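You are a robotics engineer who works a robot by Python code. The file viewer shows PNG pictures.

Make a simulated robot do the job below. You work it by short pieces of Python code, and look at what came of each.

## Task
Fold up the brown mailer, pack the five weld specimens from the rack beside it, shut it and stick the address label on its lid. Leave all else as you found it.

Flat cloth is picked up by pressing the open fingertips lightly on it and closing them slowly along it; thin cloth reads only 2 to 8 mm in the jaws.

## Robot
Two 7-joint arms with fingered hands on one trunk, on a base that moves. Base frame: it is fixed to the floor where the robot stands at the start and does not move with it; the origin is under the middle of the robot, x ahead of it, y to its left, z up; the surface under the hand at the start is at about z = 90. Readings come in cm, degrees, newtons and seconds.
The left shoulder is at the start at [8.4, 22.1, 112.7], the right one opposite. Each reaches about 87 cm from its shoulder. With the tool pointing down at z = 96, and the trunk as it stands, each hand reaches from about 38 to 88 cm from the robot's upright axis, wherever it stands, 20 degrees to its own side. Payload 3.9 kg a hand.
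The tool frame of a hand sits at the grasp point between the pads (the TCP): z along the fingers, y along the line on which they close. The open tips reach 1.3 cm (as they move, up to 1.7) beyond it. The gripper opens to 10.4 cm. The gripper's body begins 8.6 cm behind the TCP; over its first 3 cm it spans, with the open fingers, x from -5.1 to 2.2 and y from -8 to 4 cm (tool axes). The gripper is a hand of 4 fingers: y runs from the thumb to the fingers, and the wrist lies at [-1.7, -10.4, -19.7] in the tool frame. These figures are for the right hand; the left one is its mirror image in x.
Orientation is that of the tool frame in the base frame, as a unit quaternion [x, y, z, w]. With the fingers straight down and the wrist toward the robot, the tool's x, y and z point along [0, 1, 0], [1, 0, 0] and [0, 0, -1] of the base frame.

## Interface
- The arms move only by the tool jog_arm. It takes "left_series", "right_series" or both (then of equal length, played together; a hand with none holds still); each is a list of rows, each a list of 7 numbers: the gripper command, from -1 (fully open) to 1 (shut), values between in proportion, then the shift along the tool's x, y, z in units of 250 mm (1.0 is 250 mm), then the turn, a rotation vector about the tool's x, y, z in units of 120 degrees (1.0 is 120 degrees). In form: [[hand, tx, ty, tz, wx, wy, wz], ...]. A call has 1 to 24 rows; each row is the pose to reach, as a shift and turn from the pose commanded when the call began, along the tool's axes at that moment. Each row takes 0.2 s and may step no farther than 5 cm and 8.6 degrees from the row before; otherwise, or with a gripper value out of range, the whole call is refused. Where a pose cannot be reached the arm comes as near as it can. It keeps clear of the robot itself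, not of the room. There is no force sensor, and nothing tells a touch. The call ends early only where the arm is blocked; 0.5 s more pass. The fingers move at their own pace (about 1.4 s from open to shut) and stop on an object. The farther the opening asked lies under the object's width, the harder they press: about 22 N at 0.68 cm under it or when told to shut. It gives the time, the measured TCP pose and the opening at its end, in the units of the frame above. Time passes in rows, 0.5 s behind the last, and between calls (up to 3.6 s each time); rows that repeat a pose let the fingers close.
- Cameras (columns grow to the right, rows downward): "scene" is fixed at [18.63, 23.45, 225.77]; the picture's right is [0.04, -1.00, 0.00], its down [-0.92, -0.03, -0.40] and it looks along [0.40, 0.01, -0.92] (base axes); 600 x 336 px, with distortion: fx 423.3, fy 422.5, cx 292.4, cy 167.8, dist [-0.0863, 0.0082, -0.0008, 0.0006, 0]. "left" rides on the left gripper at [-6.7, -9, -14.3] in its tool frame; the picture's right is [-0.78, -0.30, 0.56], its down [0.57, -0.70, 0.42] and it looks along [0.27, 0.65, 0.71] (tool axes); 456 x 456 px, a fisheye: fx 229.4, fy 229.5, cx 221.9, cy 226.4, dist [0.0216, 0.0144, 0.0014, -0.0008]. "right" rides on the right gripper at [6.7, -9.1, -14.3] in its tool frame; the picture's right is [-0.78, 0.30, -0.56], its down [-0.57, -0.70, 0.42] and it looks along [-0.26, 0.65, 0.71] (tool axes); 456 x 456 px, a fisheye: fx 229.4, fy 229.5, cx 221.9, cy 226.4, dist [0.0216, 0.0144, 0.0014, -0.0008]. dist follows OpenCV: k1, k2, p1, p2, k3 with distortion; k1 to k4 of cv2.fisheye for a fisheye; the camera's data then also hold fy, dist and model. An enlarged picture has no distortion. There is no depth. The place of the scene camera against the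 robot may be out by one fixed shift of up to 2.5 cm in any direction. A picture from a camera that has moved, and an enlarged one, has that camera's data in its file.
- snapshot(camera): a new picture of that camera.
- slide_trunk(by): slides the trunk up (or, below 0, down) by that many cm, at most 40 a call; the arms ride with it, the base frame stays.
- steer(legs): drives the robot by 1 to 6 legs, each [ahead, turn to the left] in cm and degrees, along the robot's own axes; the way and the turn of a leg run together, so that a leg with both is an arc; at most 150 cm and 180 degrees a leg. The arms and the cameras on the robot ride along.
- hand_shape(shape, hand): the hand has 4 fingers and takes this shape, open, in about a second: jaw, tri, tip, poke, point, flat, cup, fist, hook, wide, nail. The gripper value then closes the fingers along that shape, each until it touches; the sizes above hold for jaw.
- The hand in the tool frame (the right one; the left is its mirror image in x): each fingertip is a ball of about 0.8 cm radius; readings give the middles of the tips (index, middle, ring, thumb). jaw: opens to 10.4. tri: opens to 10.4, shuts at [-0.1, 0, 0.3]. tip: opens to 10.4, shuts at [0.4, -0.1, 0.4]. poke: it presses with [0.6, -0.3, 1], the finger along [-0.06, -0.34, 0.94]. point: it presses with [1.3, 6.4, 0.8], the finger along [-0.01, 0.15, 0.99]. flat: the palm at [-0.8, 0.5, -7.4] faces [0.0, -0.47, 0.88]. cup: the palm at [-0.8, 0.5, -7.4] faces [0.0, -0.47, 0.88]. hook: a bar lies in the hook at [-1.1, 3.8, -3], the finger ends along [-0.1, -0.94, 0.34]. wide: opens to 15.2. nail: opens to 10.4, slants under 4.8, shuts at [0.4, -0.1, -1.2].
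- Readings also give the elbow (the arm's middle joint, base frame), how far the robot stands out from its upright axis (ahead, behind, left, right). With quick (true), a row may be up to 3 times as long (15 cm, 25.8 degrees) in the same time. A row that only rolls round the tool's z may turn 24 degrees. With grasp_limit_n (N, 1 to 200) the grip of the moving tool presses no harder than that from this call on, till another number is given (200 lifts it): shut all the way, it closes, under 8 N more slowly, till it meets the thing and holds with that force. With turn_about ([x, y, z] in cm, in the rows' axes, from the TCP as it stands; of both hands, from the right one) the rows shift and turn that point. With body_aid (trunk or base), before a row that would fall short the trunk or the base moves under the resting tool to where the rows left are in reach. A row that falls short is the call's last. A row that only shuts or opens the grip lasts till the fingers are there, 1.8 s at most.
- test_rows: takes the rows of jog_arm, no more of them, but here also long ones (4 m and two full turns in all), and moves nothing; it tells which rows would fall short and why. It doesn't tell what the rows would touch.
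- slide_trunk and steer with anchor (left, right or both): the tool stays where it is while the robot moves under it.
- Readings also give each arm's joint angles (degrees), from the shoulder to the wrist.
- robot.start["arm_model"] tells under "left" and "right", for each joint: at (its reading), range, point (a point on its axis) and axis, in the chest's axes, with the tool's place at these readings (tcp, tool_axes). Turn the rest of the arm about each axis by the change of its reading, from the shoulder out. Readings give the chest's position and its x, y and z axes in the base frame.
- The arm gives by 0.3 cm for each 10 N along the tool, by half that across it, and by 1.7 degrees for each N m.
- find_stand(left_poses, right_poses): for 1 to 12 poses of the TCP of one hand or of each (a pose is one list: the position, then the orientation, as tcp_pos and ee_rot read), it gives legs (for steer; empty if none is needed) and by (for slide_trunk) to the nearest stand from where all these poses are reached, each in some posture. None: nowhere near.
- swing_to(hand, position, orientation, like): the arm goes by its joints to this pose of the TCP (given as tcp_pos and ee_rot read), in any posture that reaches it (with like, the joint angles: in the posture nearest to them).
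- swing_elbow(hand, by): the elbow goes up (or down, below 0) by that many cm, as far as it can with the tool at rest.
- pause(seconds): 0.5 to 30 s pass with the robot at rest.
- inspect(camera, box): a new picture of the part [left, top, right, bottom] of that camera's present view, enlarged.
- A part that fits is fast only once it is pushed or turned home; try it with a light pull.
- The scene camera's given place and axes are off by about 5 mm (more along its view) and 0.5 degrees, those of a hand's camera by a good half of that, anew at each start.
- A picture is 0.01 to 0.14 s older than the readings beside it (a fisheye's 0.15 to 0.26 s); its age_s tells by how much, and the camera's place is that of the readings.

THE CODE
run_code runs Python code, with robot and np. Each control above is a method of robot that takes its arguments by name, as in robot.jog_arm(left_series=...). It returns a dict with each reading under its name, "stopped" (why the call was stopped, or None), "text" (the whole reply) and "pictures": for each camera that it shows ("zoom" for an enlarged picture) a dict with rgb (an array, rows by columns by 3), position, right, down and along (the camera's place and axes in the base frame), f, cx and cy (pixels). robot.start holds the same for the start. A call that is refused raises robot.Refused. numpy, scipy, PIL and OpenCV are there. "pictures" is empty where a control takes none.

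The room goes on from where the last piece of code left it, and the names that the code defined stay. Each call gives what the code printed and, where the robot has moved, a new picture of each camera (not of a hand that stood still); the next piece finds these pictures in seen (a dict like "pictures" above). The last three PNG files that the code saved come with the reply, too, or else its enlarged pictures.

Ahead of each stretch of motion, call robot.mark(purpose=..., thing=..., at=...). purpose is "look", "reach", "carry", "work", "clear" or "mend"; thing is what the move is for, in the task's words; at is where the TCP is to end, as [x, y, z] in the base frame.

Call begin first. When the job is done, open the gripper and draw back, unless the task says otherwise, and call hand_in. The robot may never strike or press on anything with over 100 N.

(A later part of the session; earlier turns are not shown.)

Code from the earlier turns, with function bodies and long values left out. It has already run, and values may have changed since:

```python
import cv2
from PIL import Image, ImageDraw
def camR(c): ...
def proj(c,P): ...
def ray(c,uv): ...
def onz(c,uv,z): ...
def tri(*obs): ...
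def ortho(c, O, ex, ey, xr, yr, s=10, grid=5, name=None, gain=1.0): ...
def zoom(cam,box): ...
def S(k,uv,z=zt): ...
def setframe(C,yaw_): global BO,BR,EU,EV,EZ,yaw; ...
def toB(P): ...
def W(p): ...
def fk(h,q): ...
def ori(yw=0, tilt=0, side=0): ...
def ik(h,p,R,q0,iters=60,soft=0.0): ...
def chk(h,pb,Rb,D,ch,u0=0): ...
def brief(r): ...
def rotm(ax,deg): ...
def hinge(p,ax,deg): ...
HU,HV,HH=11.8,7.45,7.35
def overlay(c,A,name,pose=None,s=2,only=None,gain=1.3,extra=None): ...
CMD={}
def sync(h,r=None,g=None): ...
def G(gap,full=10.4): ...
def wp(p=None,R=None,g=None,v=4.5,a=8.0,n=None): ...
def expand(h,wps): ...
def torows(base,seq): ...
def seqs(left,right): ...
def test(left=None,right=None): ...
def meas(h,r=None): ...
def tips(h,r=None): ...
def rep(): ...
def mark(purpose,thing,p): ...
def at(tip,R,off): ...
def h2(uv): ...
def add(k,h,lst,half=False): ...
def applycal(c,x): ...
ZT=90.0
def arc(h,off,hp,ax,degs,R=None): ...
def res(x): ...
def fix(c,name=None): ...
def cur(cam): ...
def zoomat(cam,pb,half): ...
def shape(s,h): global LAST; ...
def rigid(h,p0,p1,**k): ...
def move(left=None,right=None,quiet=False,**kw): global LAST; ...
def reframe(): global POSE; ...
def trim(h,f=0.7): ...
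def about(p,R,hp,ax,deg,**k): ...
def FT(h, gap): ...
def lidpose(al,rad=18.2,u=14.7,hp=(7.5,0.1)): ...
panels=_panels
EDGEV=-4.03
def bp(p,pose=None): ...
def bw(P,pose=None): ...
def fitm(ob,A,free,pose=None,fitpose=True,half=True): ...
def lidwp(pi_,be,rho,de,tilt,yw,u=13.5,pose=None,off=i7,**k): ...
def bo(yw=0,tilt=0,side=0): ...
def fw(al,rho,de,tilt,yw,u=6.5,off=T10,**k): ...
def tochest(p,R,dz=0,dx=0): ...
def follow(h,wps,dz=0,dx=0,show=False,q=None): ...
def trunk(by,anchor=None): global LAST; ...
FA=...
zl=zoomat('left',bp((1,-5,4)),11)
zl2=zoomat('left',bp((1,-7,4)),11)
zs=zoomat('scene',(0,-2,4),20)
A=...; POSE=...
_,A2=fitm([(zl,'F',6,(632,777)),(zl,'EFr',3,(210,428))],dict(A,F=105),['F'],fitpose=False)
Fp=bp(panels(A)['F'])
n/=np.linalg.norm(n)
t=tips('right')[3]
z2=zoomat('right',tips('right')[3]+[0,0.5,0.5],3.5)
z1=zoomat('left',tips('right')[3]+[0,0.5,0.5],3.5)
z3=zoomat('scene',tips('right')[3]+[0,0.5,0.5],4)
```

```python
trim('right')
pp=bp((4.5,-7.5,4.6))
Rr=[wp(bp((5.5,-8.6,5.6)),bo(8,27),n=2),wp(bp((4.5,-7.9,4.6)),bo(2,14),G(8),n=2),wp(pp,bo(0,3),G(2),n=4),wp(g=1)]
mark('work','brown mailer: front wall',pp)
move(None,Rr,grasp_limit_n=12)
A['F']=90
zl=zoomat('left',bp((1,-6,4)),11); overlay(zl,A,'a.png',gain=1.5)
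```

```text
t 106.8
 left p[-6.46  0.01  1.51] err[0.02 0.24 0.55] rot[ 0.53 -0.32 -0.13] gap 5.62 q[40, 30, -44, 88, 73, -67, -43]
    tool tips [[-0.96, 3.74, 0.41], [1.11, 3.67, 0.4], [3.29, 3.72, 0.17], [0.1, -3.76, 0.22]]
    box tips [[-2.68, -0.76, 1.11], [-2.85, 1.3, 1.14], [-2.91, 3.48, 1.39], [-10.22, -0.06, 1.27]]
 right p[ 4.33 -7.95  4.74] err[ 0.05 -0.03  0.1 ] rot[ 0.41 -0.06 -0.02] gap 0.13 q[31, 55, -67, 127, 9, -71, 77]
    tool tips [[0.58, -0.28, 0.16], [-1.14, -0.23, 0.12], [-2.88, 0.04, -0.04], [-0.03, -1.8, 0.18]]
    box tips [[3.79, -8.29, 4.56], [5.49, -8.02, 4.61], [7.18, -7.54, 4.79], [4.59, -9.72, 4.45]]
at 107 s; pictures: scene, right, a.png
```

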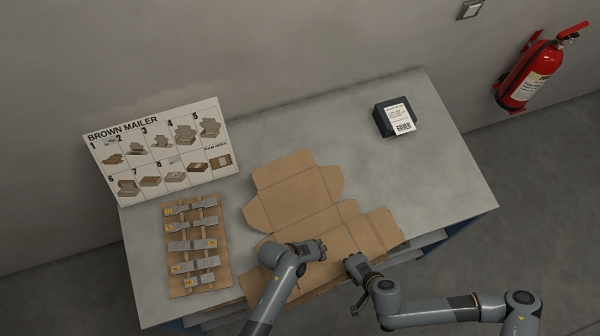

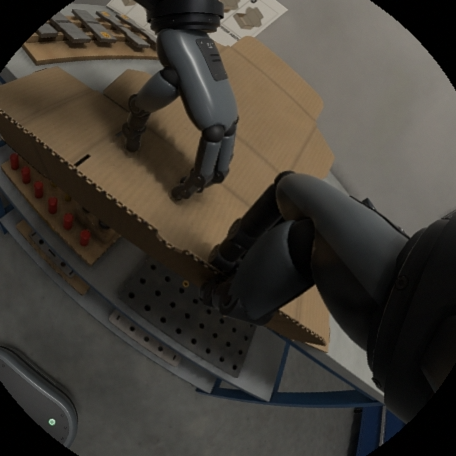

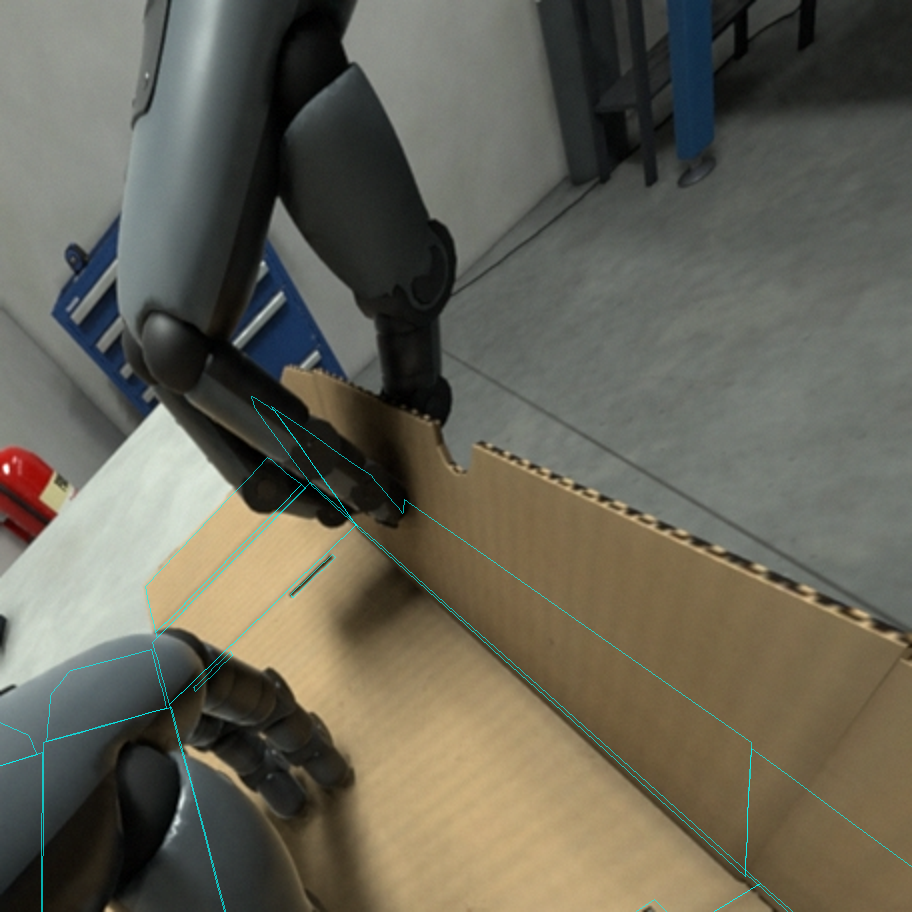

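```python
P1=[0.3,0.0,0.0]
w1=rigid('right',POSE,P1,n=5)
mark('carry','brown mailer',w1['p'])
pL=bp((-5,2.3,0.95),P1); RLh=ori(-80,0)
move([wp(CMD['left'][0]+[0,0,2.2],n=2),wp(pL+[0,0,2.2],RLh,n=5),wp(),wp(pL+[0,0,0.8]),wp(pL)],[wp(n=2),w1])
A['F']=77
zs=zoomat('scene',(0,0,4),20); overlay(zs,A,'c.png',pose=P1)
zl=zoomat('left',(1,-6,4),11); overlay(zl,A,'a.png',gain=1.5,pose=P1)
```

```text
t 109.3
 left p[-4.75  2.3   1.6 ] err[-0.01 -0.02  0.64] rot[ 0.1  -0.13  0.07] gap 6.16 q[42, 27, -45, 83, 69, -64, -36]
    tool tips [[-0.96, 3.74, 0.41], [1.11, 3.67, 0.4], [3.29, 3.72, 0.17], [-0.03, -3.97, 0.34]]
    box tips [[-0.9, 2.01, 1.2], [-1.33, 4.04, 1.21], [-1.66, 6.19, 1.44], [-8.65, 1.58, 1.25]]
 right p[ 4.77 -7.54  4.79] err[-0.06  0.02  0.15] rot[ 0.56  0.09 -0.16] gap 0.01 q[32, 53, -67, 126, 8, -76, 82]
    tool tips [[0.56, -0.32, 0.15], [-1.04, -0.07, 0.35], [-2.93, 0.08, 0.12], [0.02, -1.82, 0.21]]
    box tips [[4.21, -7.85, 4.62], [5.81, -7.59, 4.43], [7.7, -7.46, 4.67], [4.75, -9.35, 4.47]]
at 109 s; pictures: scene, right, left, c.png, a.png
```

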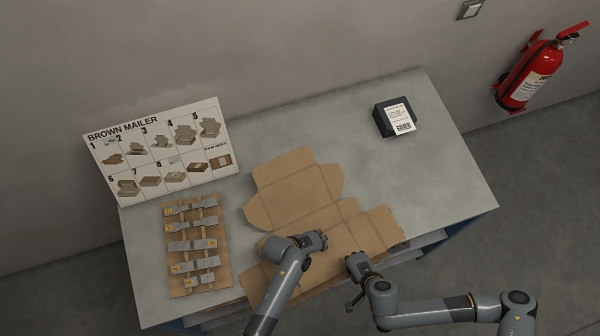

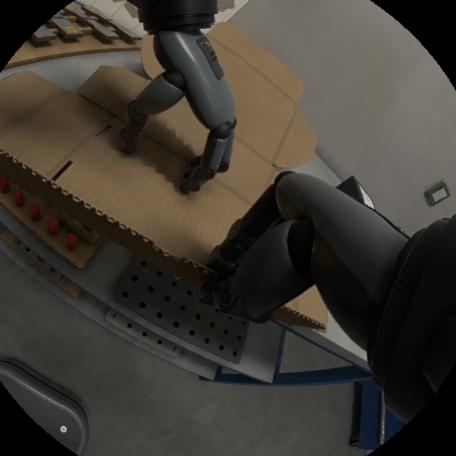

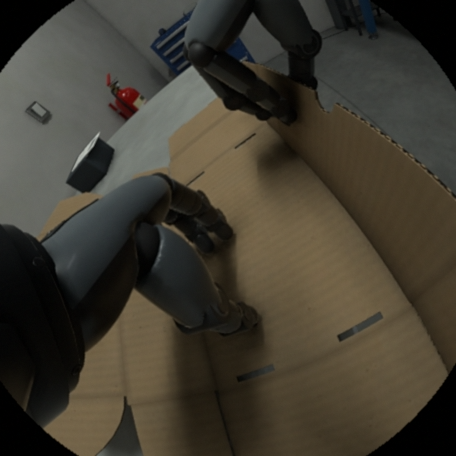

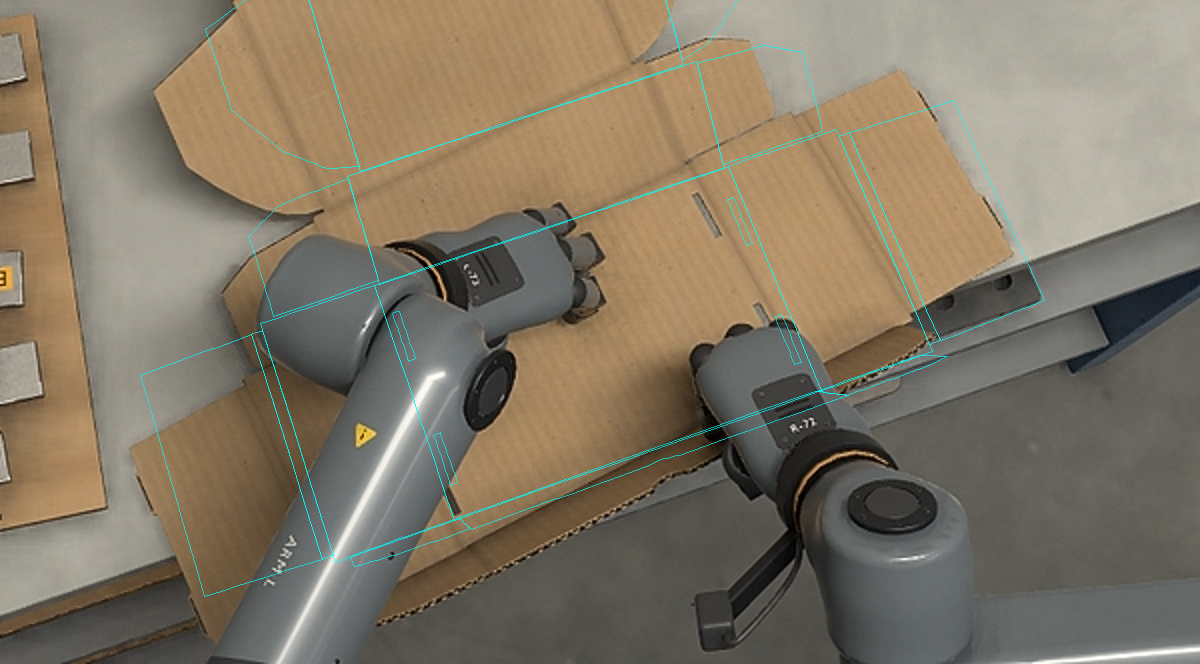

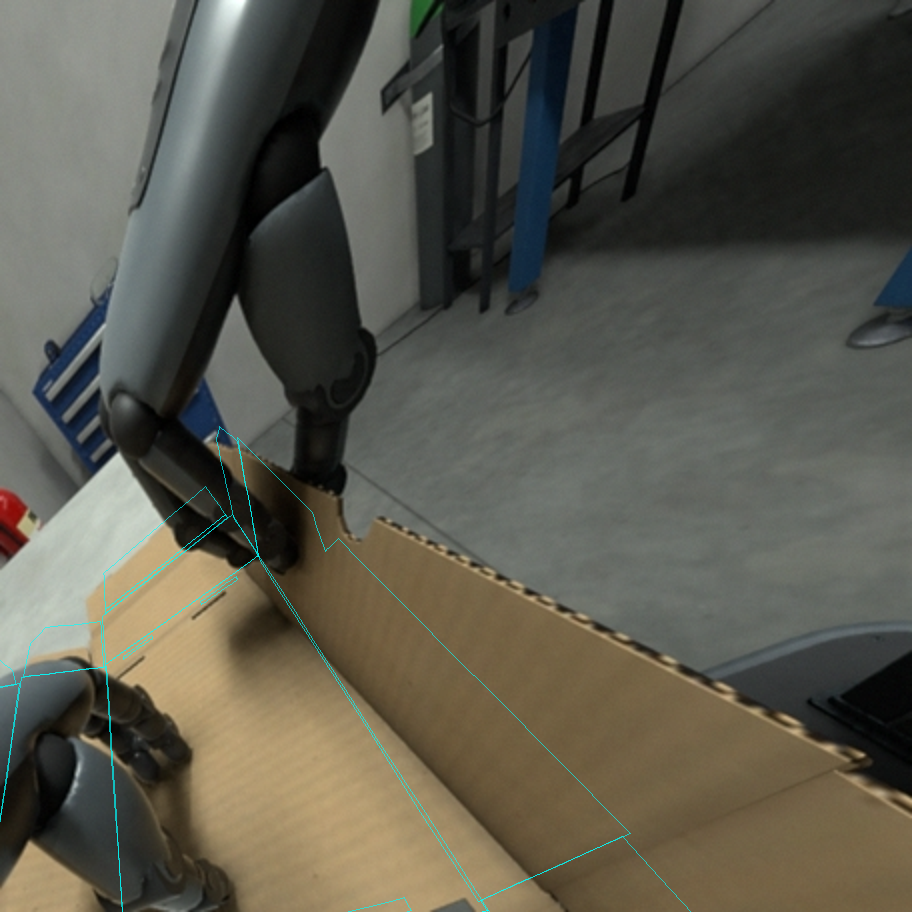

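```python
POSE,A=fitm([(zs,'slotr1',None,(707,215)),(zs,'Ir',2,(901,69)),(zs,'Ir',1,(1014,255)),(zs,'Il',2,(129,444)),(zs,'EFr',2,(938,333)),(zs,'Dl',4,(153,92)),(zs,'EBl',2,(222,292)),(zl,'F',3,(337,493)),(zl,'F',5,(378,519)),(zl,'F',6,(866,757))],A,['B','F'],pose=[-1,-1,7])
piv=tips('left')[3][:2]
def swivel(pose,piv,deg):
    Rz=rotm([0,0,1],deg)[:2,:2]; c=piv+Rz@(np.array(pose[:2])-piv); return [c[0],c[1],pose[2]+deg]
P1=swivel(POSE,piv,-POSE[2]); print(P1)
w1=rigid('right',POSE,P1,n=4); w1['R']=ori(0,3); print(w1['p'],CMD['right'][0])
```

```text
pose [-0.86 -0.32  7.41] {'B': 33.4, 'F': 69.7} res [0.06 0.07 0.08 0.14 0.22 0.1  0.01 0.21 0.06 0.05]
[np.float64(-1.1697663502371016), np.float64(-1.3110739193229797), np.float64(0.0)]
[ 3.55 -9.22  4.64] [ 4.84 -7.56  4.64]
at 109 s; pictures: none, as the robot has not moved
```

```python
pL=CMD['left'][0].copy()
mark('mend','brown mailer',w1['p'])
move([wp(pL+[0,0,0.6],ori(-80,4),n=2),wp(n=5),wp(pL,ori(-80,0),n=2)],[wp(n=2),w1,wp(n=3),wp(w1['p']+[0,1.3,0.15],n=2)])
A['F']=88
zs=zoomat('scene',(0,0,4),20); overlay(zs,A,'c.png',pose=P1)
zl=zoomat('left',(1,-6,4),11); overlay(zl,A,'a.png',gain=1.5,pose=P1)
```

```text
t 112.0
 left p[-4.76  2.53  1.47] err[-0.02  0.21  0.51] rot[ 0.45 -0.16  0.29] gap 5.94 q[42, 26, -45, 83, 69, -64, -36]
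    tool tips [[-0.96, 3.74, 0.41], [1.11, 3.67, 0.4], [3.29, 3.72, 0.17], [0.09, -3.79, 0.39]]
    box tips [[-0.9, 2.26, 1.07], [-1.34, 4.28, 1.09], [-1.68, 6.43, 1.34], [-8.5, 1.94, 1.07]]
 right p[ 3.63 -8.14  4.94] err[ 0.09 -0.22  0.15] rot[0.15 0.08 0.  ] gap 0.01 q[32, 51, -68, 126, 8, -79, 82]
    tool tips [[0.56, -0.32, 0.15], [-1.13, -0.17, 0.3], [-2.92, -0.05, -0.01], [0.05, -1.84, 0.24]]
    box tips [[3.07, -8.45, 4.77], [4.76, -8.3, 4.63], [6.55, -8.19, 4.94], [3.58, -9.97, 4.6]]
at 112 s; pictures: scene, right, c.png, a.png
```

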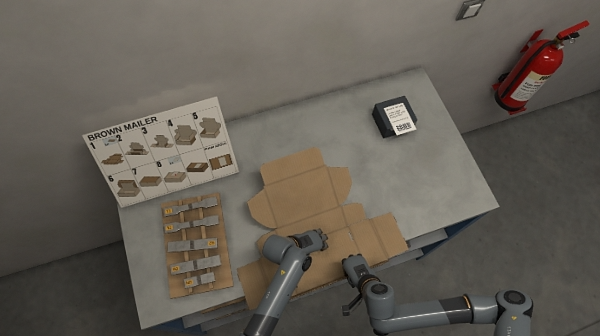

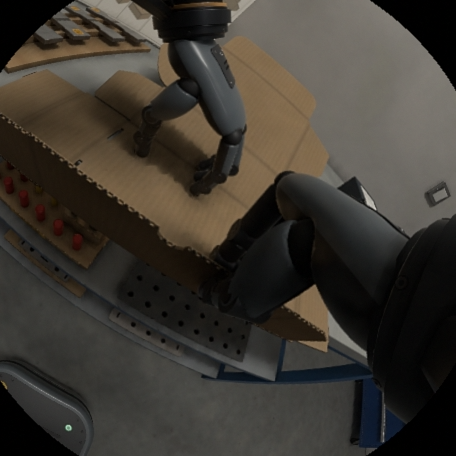

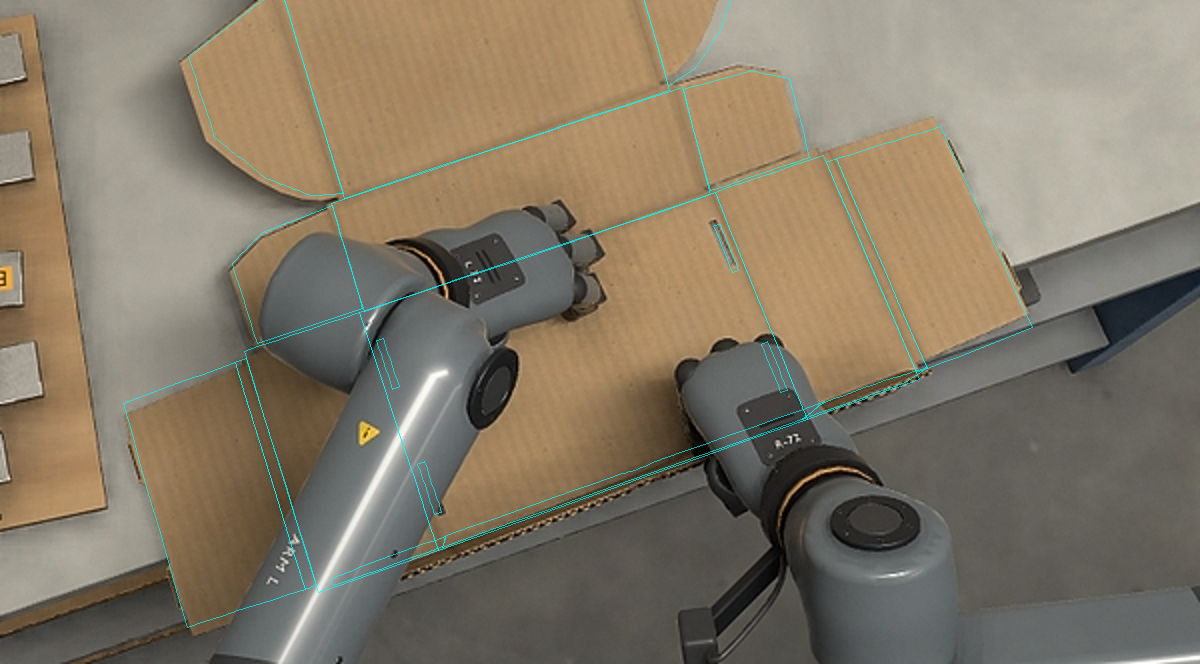

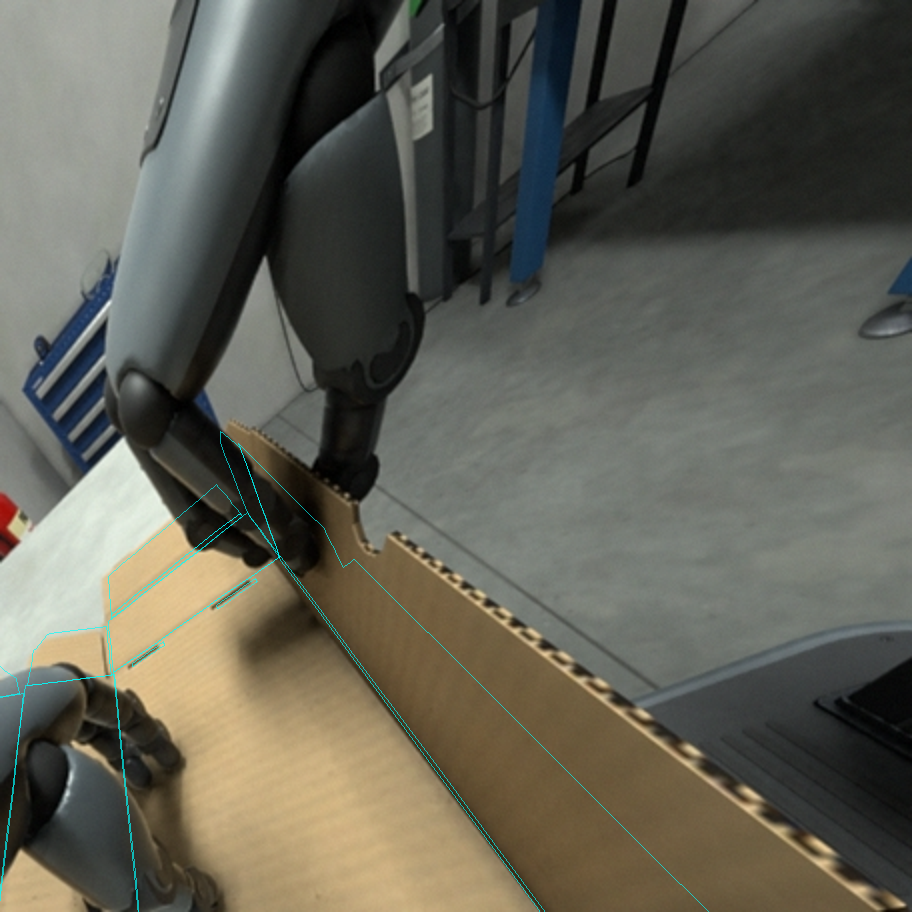

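```python
POSE,A=fitm([(zs,'slotr1',None,(722,243)),(zs,'Ir',2,(933,117)),(zs,'Ir',1,(1025,318)),(zs,'Il',2,(127,411)),(zs,'Il',1,(193,634)),(zs,'Dl',4,(179,62)),(zs,'EBl',2,(228,271)),(zl,'F',3,(357,503)),(zl,'F',5,(395,534))],A,['B','F'],pose=P1)
p=CMD['right'][0]+[0,1.15,0.05]
mark('work','brown mailer: front wall',p)
move(None,[wp(p,n=2)],quiet=True)
LAST=robot.pause(seconds=20); rep()
zl=zoomat('left',(1,-6,4),11); overlay(zl,dict(A,F=92),'a.png',gain=1.5)
move(None,[wp(g=G(5),n=3),wp(p+[0.5,-1,6],g=G(7),n=3)],quiet=True)
zl2=zoomat('left',(1,-7,4),11); overlay(zl2,dict(A,F=50),'b.png',gain=1.5)
zs=zoomat('scene',(0,0,4),20); overlay(zs,dict(A,F=50),'c.png')
```

```text
pose [-1.21 -1.2   1.31] {'B': 32.0, 'F': 77.6} res [0.02 0.02 0.27 0.29 0.1  0.09 0.12 0.1  0.01]
t 132.8
 left p[-4.71  2.57  1.46] err[0.03 0.25 0.5 ] rot[ 0.57 -0.06  0.29] gap 6.03 q[42, 26, -45, 83, 69, -64, -36]
    tool tips [[-0.99, 3.76, 0.47], [1.14, 3.78, 0.45], [3.29, 3.72, 0.17], [0.0, -3.86, 0.3]]
    box tips [[-0.83, 2.27, 0.99], [-1.2, 4.37, 1.03], [-1.64, 6.47, 1.33], [-8.51, 1.88, 1.15]]
 right p[ 3.73 -6.93  5.03] err[ 0.19 -0.15  0.19] rot[ 0.05  0.01 -0.16] gap 0.01 q[33, 50, -67, 124, 9, -78, 81]
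    tool tips [[0.58, -0.29, 0.22], [-1.13, -0.17, 0.3], [-2.87, -0.05, 0.01], [0.05, -1.84, 0.24]]
    box tips [[3.15, -7.2, 4.8], [4.86, -7.09, 4.72], [6.6, -6.99, 5.02], [3.68, -8.75, 4.69]]
at 136 s; pictures: scene, right, a.png, b.png, c.png
```

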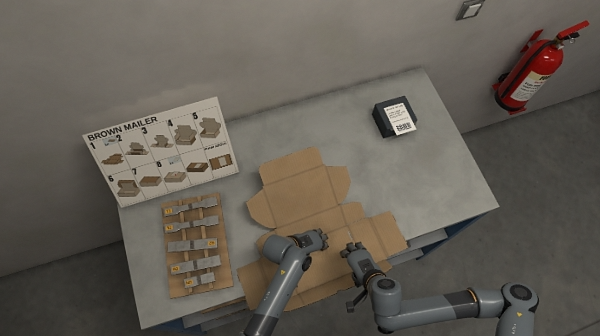

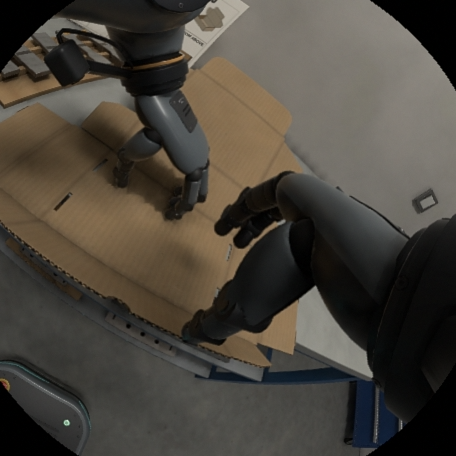

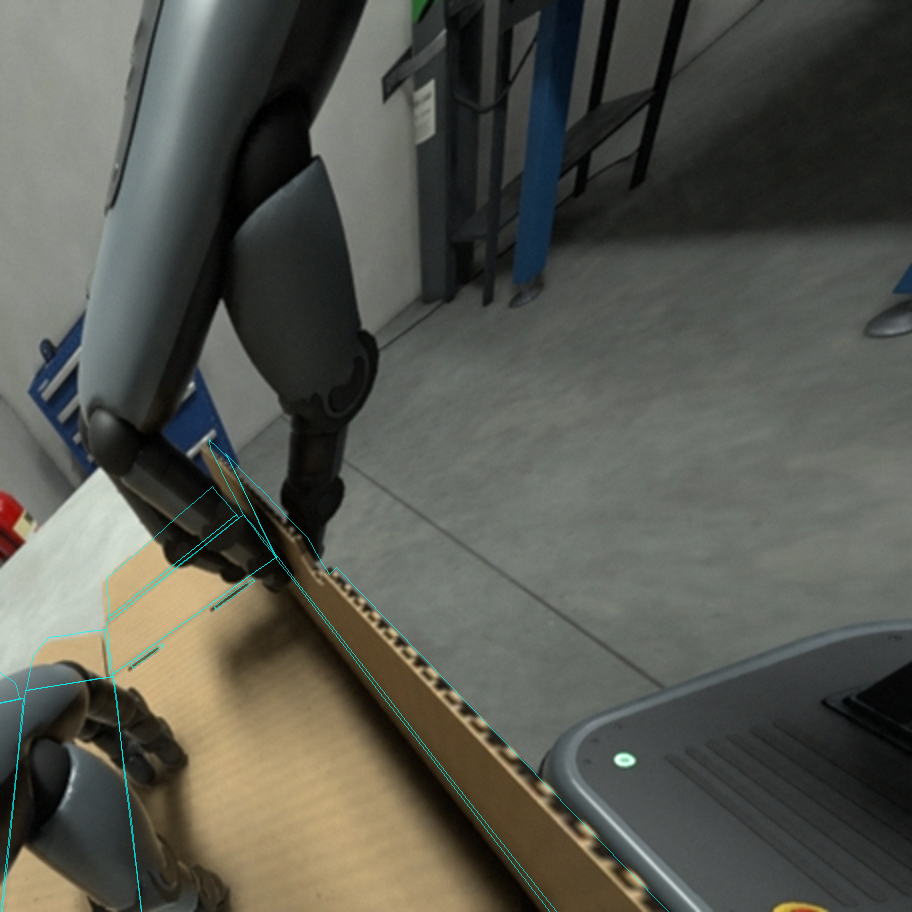

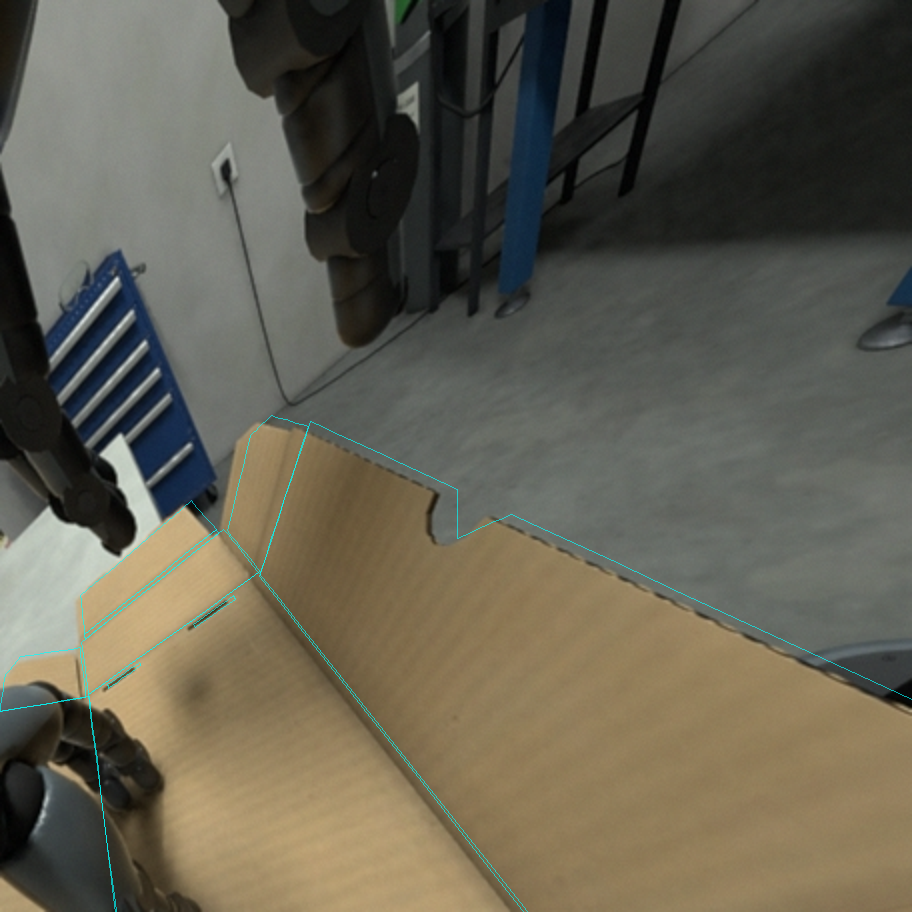

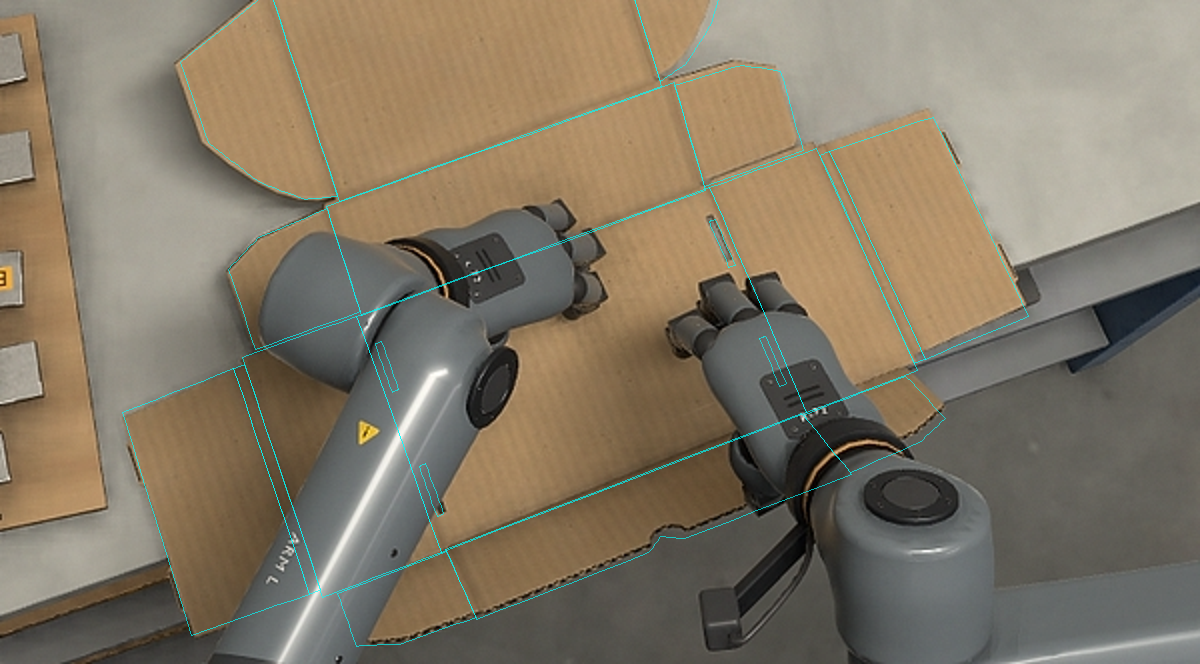

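```python
POSE,A=fitm([(zs,'slotr1',None,(718,238)),(zs,'Ir',2,(927,109)),(zs,'Ir',1,(1025,308)),(zs,'Il',2,(127,414)),(zs,'Il',1,(193,636)),(zs,'Dl',4,(174,66)),(zs,'EBl',2,(226,273)),(zs,'EFr',2,(943,407)),(zs,'F',3,(688,531)),(zl2,'F',3,(436,490)),(zl2,'F',5,(491,518))],A,['B','F'])
from scipy.optimize import brentq
def finger(mcp,tip):
    Ls=[4.5,2.5,1.75]; d=np.array(tip[1:])-np.array(mcp[1:]); D=min(np.linalg.norm(d),8.74)
    def ch(b): 
        an=np.cumsum([0,-b,-0.5*b]); return np.cumsum(np.array([[l*np.sin(a),l*np.cos(a)] for l,a in zip(Ls,an)]),0)
    b=brentq(lambda b:np.linalg.norm(ch(b)[-1])-D,0,2); P=ch(b); a=np.arctan2(d[0],d[1])-np.arctan2(P[-1][0],P[-1][1])
    P=P@np.array([[np.cos(a),-np.sin(a)],[np.sin(a),np.cos(a)]]); xs=mcp[0]+(tip[0]-mcp[0])*np.cumsum(Ls)/8.75
    return [np.array(mcp)]+[np.array([x,mcp[1]+p[0],mcp[2]+p[1]]) for x,p in zip(xs,P)]
def jawtips(g):
    gap=10.4*(1-g)/2; t=gap/10.4; y=gap/2+0.8
    return [np.array([0.7+0.5*t,y,0.4]),np.array([-1.1,y,0.42]),np.array([-3-0.5*t,y,0.0]),np.array([0,-y,0.3-0.2*t*t])]
_hc={}
def handcaps(h,g):
    key=(h,round(g,2))
    if key not in _hc:
        T=jawtips(g); C=[]
        for n,m,t in zip(['idx','mid','ring'],[(1.1,2.65,-7.5),(-1.1,3.0,-7.3),(-3.3,2.65,-7.5)],T):
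            P=finger(m,t); C+=[(n+'P',P[0],P[1],1.0),(n+'M',P[1],P[2],0.92),(n+'T',P[2],P[3],0.82)]
            C.append(('palm',P[0],np.array([m[0]*0.8-0.2,-3,-10.8]),1.35))
        t=T[3]; mcp=np.array([0.2,0.75*t[1]-1.1,t[2]-5.3]); ip=t+(mcp-t)*0.38
        C+=[('thT',ip,t,0.88),('thM',mcp,ip,1.08),('thP',np.array([0.5,-3.6,-10]),mcp,1.6),('flange',np.array([-1.7,-5.6,-13.3]),np.array([-1.7,-7,-15.2]),3.8),('wrist',np.array([-1.7,-9,-17.8]),np.array([-1.7,-10.4,-19.7]),5.2),('cam',np.array([6.9,-9.6,-14.9]),np.array([2,-8,-14.5]),2.0)]
        s=np.array([1 if h=='right' else -1,1,1]); _hc[key]=[(n,a*s,b*s,r) for n,a,b,r in C]
    return _hc[key]
def caps(h,st): return [(n,st[0]+st[1]@a,st[0]+st[1]@b,r) for n,a,b,r in handcaps(h,st[2])]
def dpoly(Q,P):
    n=np.cross(P[1]-P[0],P[2]-P[0]); n/=np.linalg.norm(n); e1=(P[1]-P[0])/np.linalg.norm(P[1]-P[0]); e2=np.cross(n,e1)
    q=np.stack([(Q-P[0])@e1,(Q-P[0])@e2],1); p=np.stack([(P-P[0])@e1,(P-P[0])@e2],1).astype(np.float32)
    din=np.array([max(0,-cv2.pointPolygonTest(p,(float(x),float(y)),True)) for x,y in q]); return np.hypot(din,(Q-P[0])@n)
def midpanels(A,pose=None):
    out={}
    for k,P in panels(A).items():
        if k.startswith('slot'): continue
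        n=np.cross(P[1]-P[0],P[2]-P[0]); n/=np.linalg.norm(n); F=panels({})[k]; s=np.sign(np.cross(F[1]-F[0],F[2]-F[0])[2])
        out[k]=bp(P-0.1*s*n,pose)
    return out
def clear(h,st,A,thr=0.7,other=None,pose=None):
    out={}; MP=midpanels(A,pose)
    for n,a,b,r in caps(h,st):
        Q=np.linspace(a,b,7)
        for k,P in MP.items():
            if np.linalg.norm(P.mean(0)-Q[3])>22: continue
            d=dpoly(Q,P).min()-r-0.1
            if d<thr: out[(n,k)]=min(d,out.get((n,k),9))
        dt=np.hypot(np.maximum(Q[:,2],0),np.maximum(EDGEV-Q[:,1],0)).min()-r
        if dt<thr: out[(n,'table')]=min(dt,out.get((n,'table'),9))
        if other is not None:
            for n2,a2,b2,r2 in caps('left' if h=='right' else 'right',other):
                d=np.linalg.norm(Q[:,None]-np.linspace(a2,b2,7)[None],axis=2).min()-r-r2
                if d<thr+1.0: out[(n,'o_'+n2)]=min(d,out.get((n,'o_'+n2),9))
    return ' '.join(f'{a}/{b}:{d:.1f}' for (a,b),d in sorted(out.items(),key=lambda x:x[1])[:9])
def draw(states,name,s=9):
    views=[((1,0,0),(0,1,0)),((1,0,0),(0,0,1)),((0,1,0),(0,0,1))]; Wd=int(60*s); Hh=int(46*s)
    I=Image.new('RGB',(3*Wd,Hh*len(states)),'white'); d=ImageDraw.Draw(I,'RGBA')
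    for i,(A_,hs) in enumerate(states):
        for j,(ex,ey) in enumerate(views):
            f=lambda P:(j*Wd+Wd/2+s*(np.dot(P,ex)-(6 if j<2 else -3)),i*Hh+Hh*(0.5 if j==0 else 0.8)-s*np.dot(P,ey))
            for k,P in midpanels(A_).items(): d.polygon([f(p) for p in P],fill=(200,150,80,70),outline=(120,70,0,255))
            for h,st in hs.items():
                col=(0,80,255,90) if h=='left' else (255,0,0,90)
                for n,a,b,r in caps(h,st):
                    d.line([f(a),f(b)],fill=col,width=int(2*r*s))
                    for q in (a,b): x,y=f(q); d.ellipse([x-r*s,y-r*s,x+r*s,y+r*s],fill=col)
    I.save(name)
# check the hand model against the pictures
c=zoomat('left',CMD['right'][0]+[0,0,4],10); I=Image.fromarray(np.clip(c['rgb']*1.6,0,255).astype(np.uint8)).resize((912,912)); d=ImageDraw.Draw(I)
for n,a,b,r in caps('right',list(meas('right'))+[CMD['right'][2]]): d.line([tuple(x) for x in proj(c,W(np.array([a,b])+[0,0,ZT]))*2+0.5],fill=(255,255,0),width=2)
I.save('a.png')
c=zoomat('right',CMD['left'][0]+[-2,0,8],13); I=Image.fromarray(np.clip(c['rgb']*1.6,0,255).astype(np.uint8)).resize((912,912)); d=ImageDraw.Draw(I)
for n,a,b,r in caps('left',list(meas('left'))+[CMD['left'][2]]): d.line([tuple(x) for x in proj(c,W(np.array([a,b])+[0,0,ZT]))*2+0.5],fill=(255,255,0),width=2)
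I.save('b.png')
```

```text
pose [-1.19 -0.98  2.14] {'B': 33.2, 'F': 51.9} res [0.07 0.07 0.13 0.31 0.12 0.13 0.1  0.06 0.17 0.13 0.02]
at 136 s; pictures: a.png, b.png
```

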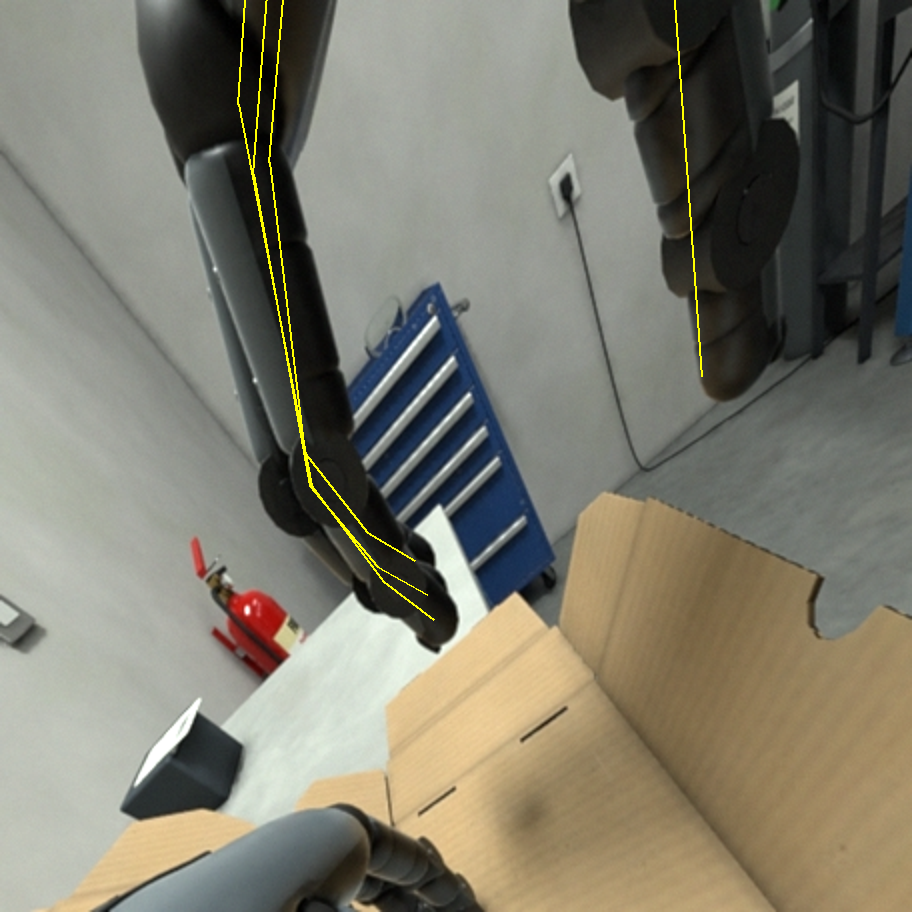

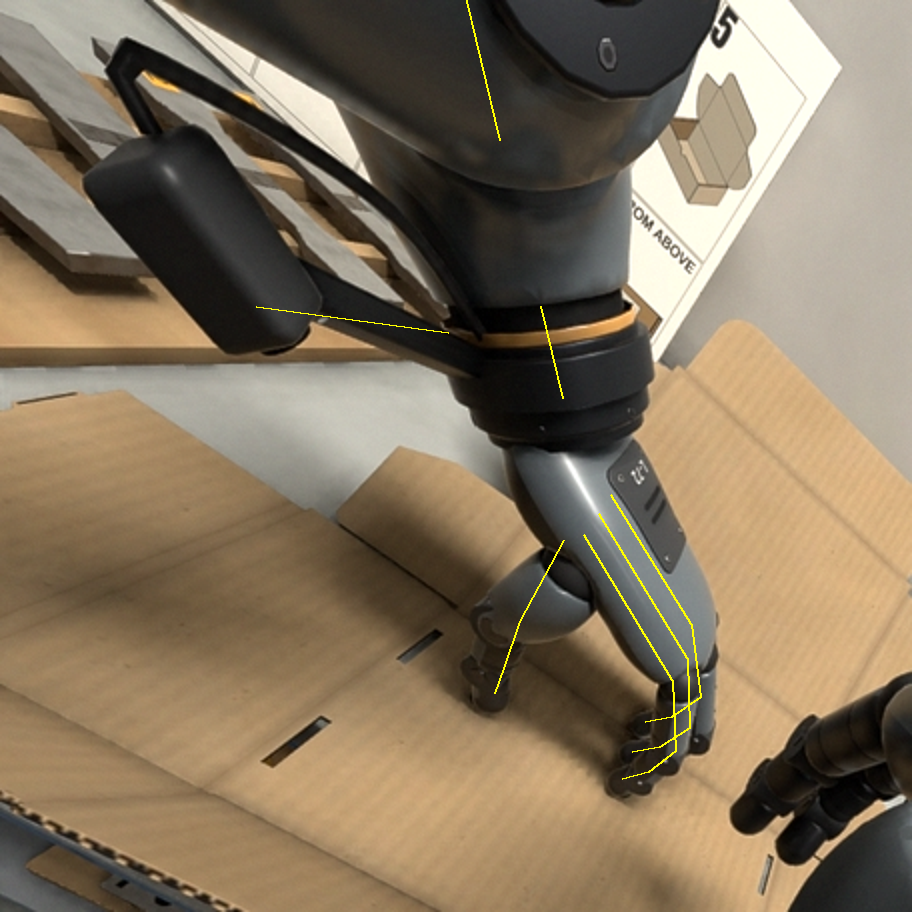

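```python
def handcaps(h,g):
    key=(h,round(g,2))
    if key not in _hc:
        T=jawtips(g); C=[]
        for n,m,t in zip(['idx','mid','ring'],[(1.1,2.65,-7.5),(-1.1,3.0,-7.3),(-3.3,2.65,-7.5)],T):
            P=finger(m,t); C+=[(n+'P',P[0],P[1],1.0),(n+'M',P[1],P[2],0.92),(n+'T',P[2],P[3],0.82)]
            C.append(('palm',P[0],np.array([m[0]*0.8-0.2,-3,-10.8]),1.35))
        t=T[3]; mcp=np.array([0.2,max(-5.7,0.45*t[1]-3.6),t[2]-5.2]); ip=t+(mcp-t)*0.38
        C+=[('thT',ip,t,0.88),('thM',mcp,ip,1.08),('thP',np.array([0.5,-3.6,-10]),mcp,1.6),('flange',np.array([-1.7,-6.2,-14]),np.array([-1.7,-7,-15.2]),3.6),('wrist',np.array([-1.7,-9.6,-18.6]),np.array([-1.7,-10.4,-19.7]),5.0),('cam',np.array([6.9,-9.6,-14.9]),np.array([7.9,-12,-17.5]),1.8),('camarm',np.array([6.5,-9.6,-15]),np.array([2,-7.5,-14.5]),1.0)]
        s=np.array([1 if h=='right' else -1,1,1]); _hc[key]=[(n,a*s,b*s,r) for n,a,b,r in C]
    return _hc[key]
_hc={}
def tipoff(h,gap,i):
    t=jawtips(G(gap))[i].copy()
    if h=='left': t[0]*=-1
    return t
def tw(h,i,pbox,R,gap,**k):  # put fingertip i at a box point
    return wp(at(bp(pbox),R,tipoff(h,gap,i)),R,G(gap),**k)
def st(w): return [np.array(w['p'],float),w['R'],w['g']]
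def innerpt(s,gam,d,de,v,phi=0):
    a=np.radians(gam); f=np.radians(phi)
    q=np.array([HU+7.4*np.cos(f),0.1+7.4*np.sin(f)])+0.7*np.array([np.cos(f+a/2),np.sin(f+a/2)])+d*np.array([np.cos(f+a),np.sin(f+a)])+de*np.array([np.sin(f+a),-np.cos(f+a)])
    return (s*q[0],v,q[1])
RS=[(0,1.85,70,12),(20,1.5,70,14),(42,1.15,67,18),(64,1.0,62,22),(86,1.0,56,24),(106,1.0,49,24),(124,1.0,42,22),(141,1.0,35,19),(157,1.0,29,16),(171,1.0,25,14)]
Rw=[tw('right',3,innerpt(1,g,5.0,de,-5.0),bo(y,t),10.4) for g,de,t,y in RS]
L0=tw('left',1,(14.3,3.3,0.6),bo(-80,0),10.4)
th=L0['p']+L0['R']@tipoff('left',10.4,3); print(th)
RL1=bo(-80,22); L1=wp(th-RL1@tipoff('left',3,3)+[0,0,0.1],RL1,G(3))
for (g,de,t,y),w in zip(RS,Rw):
    Lc=L0 if g<100 else L1; Ag=dict(A,Rr=g/2,Ir=g/2)
    print(g,clear('right',st(w),Ag,other=st(Lc)),'| L',clear('left',st(Lc),Ag,thr=0.5) if g in(0,86,124,171) else '')
pre=[tw('right',3,(22,-14,6),bo(12,45),10.4),tw('right',3,(24.9,-10,-1.5),bo(12,66),10.4),tw('right',3,(24.9,-8,-2.5),bo(12,70),10.4),tw('right',3,(24.9,-5,-2.5),bo(12,70),10.4,v=1.6)]
for dx in (0,4,7):
    print(dx,follow('right',pre+Rw,0,dx),follow('left',[L0,L1],0,dx))
draw([(dict(A,Rr=43,Ir=43),{'left':st(L0),'right':st(Rw[4])}),(dict(A,Rr=85,Ir=85),{'left':st(L1),'right':st(Rw[-1])})],'a.png',s=8)
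```

```text
[ 1.59 -0.71  0.92]
0 thM/Ir:-0.2 thT/Ir:0.1 thT/table:0.2 | L midT/Or:-0.4 idxT/Or:-0.4 midT/table:-0.2 idxT/table:-0.2 thT/base:-0.2 ringT/Or:0.0 thT/table:0.0 ringT/table:0.2
20 thM/Ir:-0.3 thT/Ir:-0.1 thT/table:0.3 | L 
42 thM/Ir:-0.4 thT/Ir:-0.2 | L 
64 thM/Ir:-0.1 thT/Ir:0.0 | L 
86 thT/Ir:0.0 thM/Ir:0.3 | L midT/Or:-0.4 idxT/Or:-0.4 midT/table:-0.2 idxT/table:-0.2 thT/base:-0.2 ringT/Or:0.0 thT/table:0.0 ringT/table:0.2
106 thT/Ir:0.0 thM/Ir:0.7 | L 
124 thT/Ir:0.0 | L thT/base:-0.1 thT/table:0.1
141 thT/Ir:0.0 | L 
157 thT/Ir:0.0 | L 
171 thT/Ir:0.0 | L thT/base:-0.1 thT/table:0.1
0 [8, 6, 7, 11, 17, 23, 14, 6, 1, np.float64(-0.3), np.float64(-0.3), np.float64(-0.5), 0, np.float64(-0.6), np.float64(-1.3), np.float64(-1.9), np.float64(-1.2), 3, 16, 33, 31, 31] [45, 41, 36, 40, 43, 46]
4 [2, 1, 2, 7, 13, 19, 14, 8, 3, 1, 1, 1, 2, 1, np.float64(-0.4), np.float64(-0.9), 0, 6, 19, 26, 25, 25] [49, 44, 39, 43, 47, 46]
7 [np.float64(-2.7), np.float64(-3.8), np.float64(-1.3), 4, 9, 16, 15, 9, 4, 3, 3, 2, 3, 2, 1, 0, 1, 8, 21, 22, 20, 20] [45, 46, 41, 45, 42, 40]
at 136 s; pictures: a.png
```

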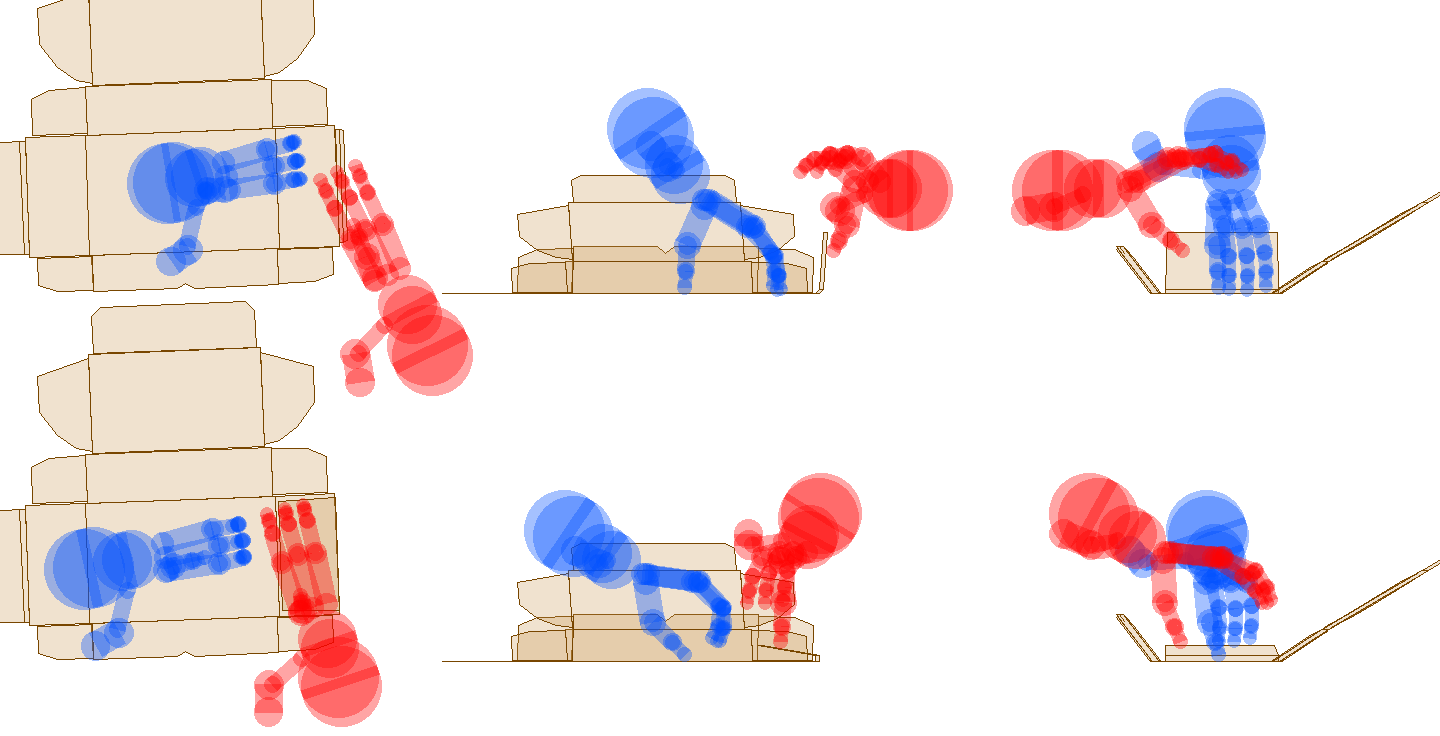

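```python
follow('right',pre+Rw,0,0,show=True)
t=test(None,pre+Rw)
```

```text
[ 29  61 -62 136   5 -76  81] 0.0
[ 20  69 -60 138  -7 -65  84] 0.0
[ 11  76 -56 137 -21 -53  92] 0.0
[  0  81 -49 133 -38 -43 106] 0.0
[-12  83 -38 127 -60 -36 125] 0.0
[-19  84 -30 121 -83 -36 148] 0.0
[-15  78 -35 112 -97 -41 158] 0.0
[  -8   74  -43  103 -106  -50  166] 0.0
[  -1   69  -51   92 -110  -61  171] 0.0
[   6   66  -58   84 -110  -67  172] 0.33
[  11   66  -64   82 -107  -68  172] 0.33
[  16   65  -68   80 -104  -69  172] 0.46
[  18   67  -71   82 -102  -69  172] 0.12
[  21   72  -73   86 -101  -69  172] 0.56
[  26   78  -78   92 -100  -65  172] 1.31
[ 33  82 -82  97 -99 -58 172] 1.88
[ 38  84 -84 102 -97 -50 172] 1.21
[ 40  85 -84 106 -90 -40 169] 0.0
[ 39  83 -81 109 -77 -33 156] 0.0
[ 38  80 -79 111 -57 -30 135] 0.0
[ 41  76 -82 113 -39 -33 120] 0.0
[ 43  74 -85 113 -29 -36 112] 0.0
22 rows: every row is in reach
right fingertips at the last pose, as now bent (base frame): [[53.2, 3.3, 96.7], [54.6, 1.6, 96.8], [55.7, -0.2, 97.0], [47.3, -2.5, 93.0]]
at 136 s; pictures: scene
```

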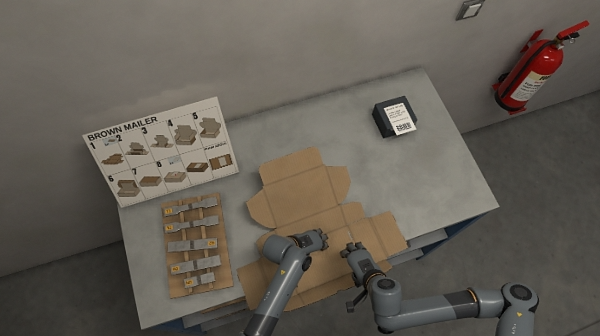

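```python
trim('right')
RS=[(0,1.95,68,22),(20,1.7,68,22),(42,1.4,66,24),(64,1.1,61,26),(86,1.0,55,26),(106,1.0,49,25),(124,1.0,42,22),(141,1.0,35,19),(157,1.0,29,16),(171,1.0,25,14)]
Rw=[tw('right',3,innerpt(1,g,4.8,de,-5.25 if g<90 else -5.0),bo(y,t),10.4) for g,de,t,y in RS]
pre=[tw('right',3,(21,-14,8),bo(16,35),10.4),tw('right',3,(25.5,-10.5,-1.0),bo(22,62),10.4),tw('right',3,(25.2,-8,-2.6),bo(22,68),10.4),tw('right',3,(24.7,-5.25,-2.6),bo(22,68),10.4,v=1.5)]
L0=tw('left',1,(14.3,3.3,0.55),bo(-80,0),10.4)
L=[wp(n=2),wp(CMD['left'][0]+[0.5,0,2.3],n=2),wp(L0['p']+[0,0,2.3],L0['R'],-1,n=5),wp(L0['p']+[0,0,0.8]),L0]
t=test(L,pre+Rw)
if 'every row' in t['text']:
    mark('reach','brown mailer: right inner wall',pre[-1]['p'])
    move(L,pre,grasp_limit_n=200)
    mark('work','brown mailer: right inner wall',Rw[-1]['p'])
    move(None,Rw[:5])
    Ag=dict(A,Rr=43,Ir=43)
    zs=zoomat('scene',(8,0,4),18); overlay(zs,Ag,'c.png')
    zl=zoomat('left',(17,-3,4),10); overlay(zl,Ag,'a.png',gain=1.5)
```

```text
22 rows: right hand would fall short: row 9, 10, 11, 12, 13, 14, 15, 16, 17 (row 9: joint 7 at its end (1 is at the shoulder); short by 2.0 cm and 6.0 degrees; another posture of the arm reaches the last pose; with body_aid the robot looks for a place from which the rows are in reach)
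left fingertips at the last pose, as now bent (base frame): [[51.0, 1.2, 90.6], [52.8, 2.3, 90.6], [54.6, 3.5, 90.9], [47.6, 8.1, 90.7]]
right fingertips at the last pose, as now bent (base frame): [[53.3, 3.3, 96.6], [54.7, 1.6, 96.7], [55.9, -0.3, 96.9], [47.5, -2.6, 92.9]]
at 136 s; pictures: scene
```

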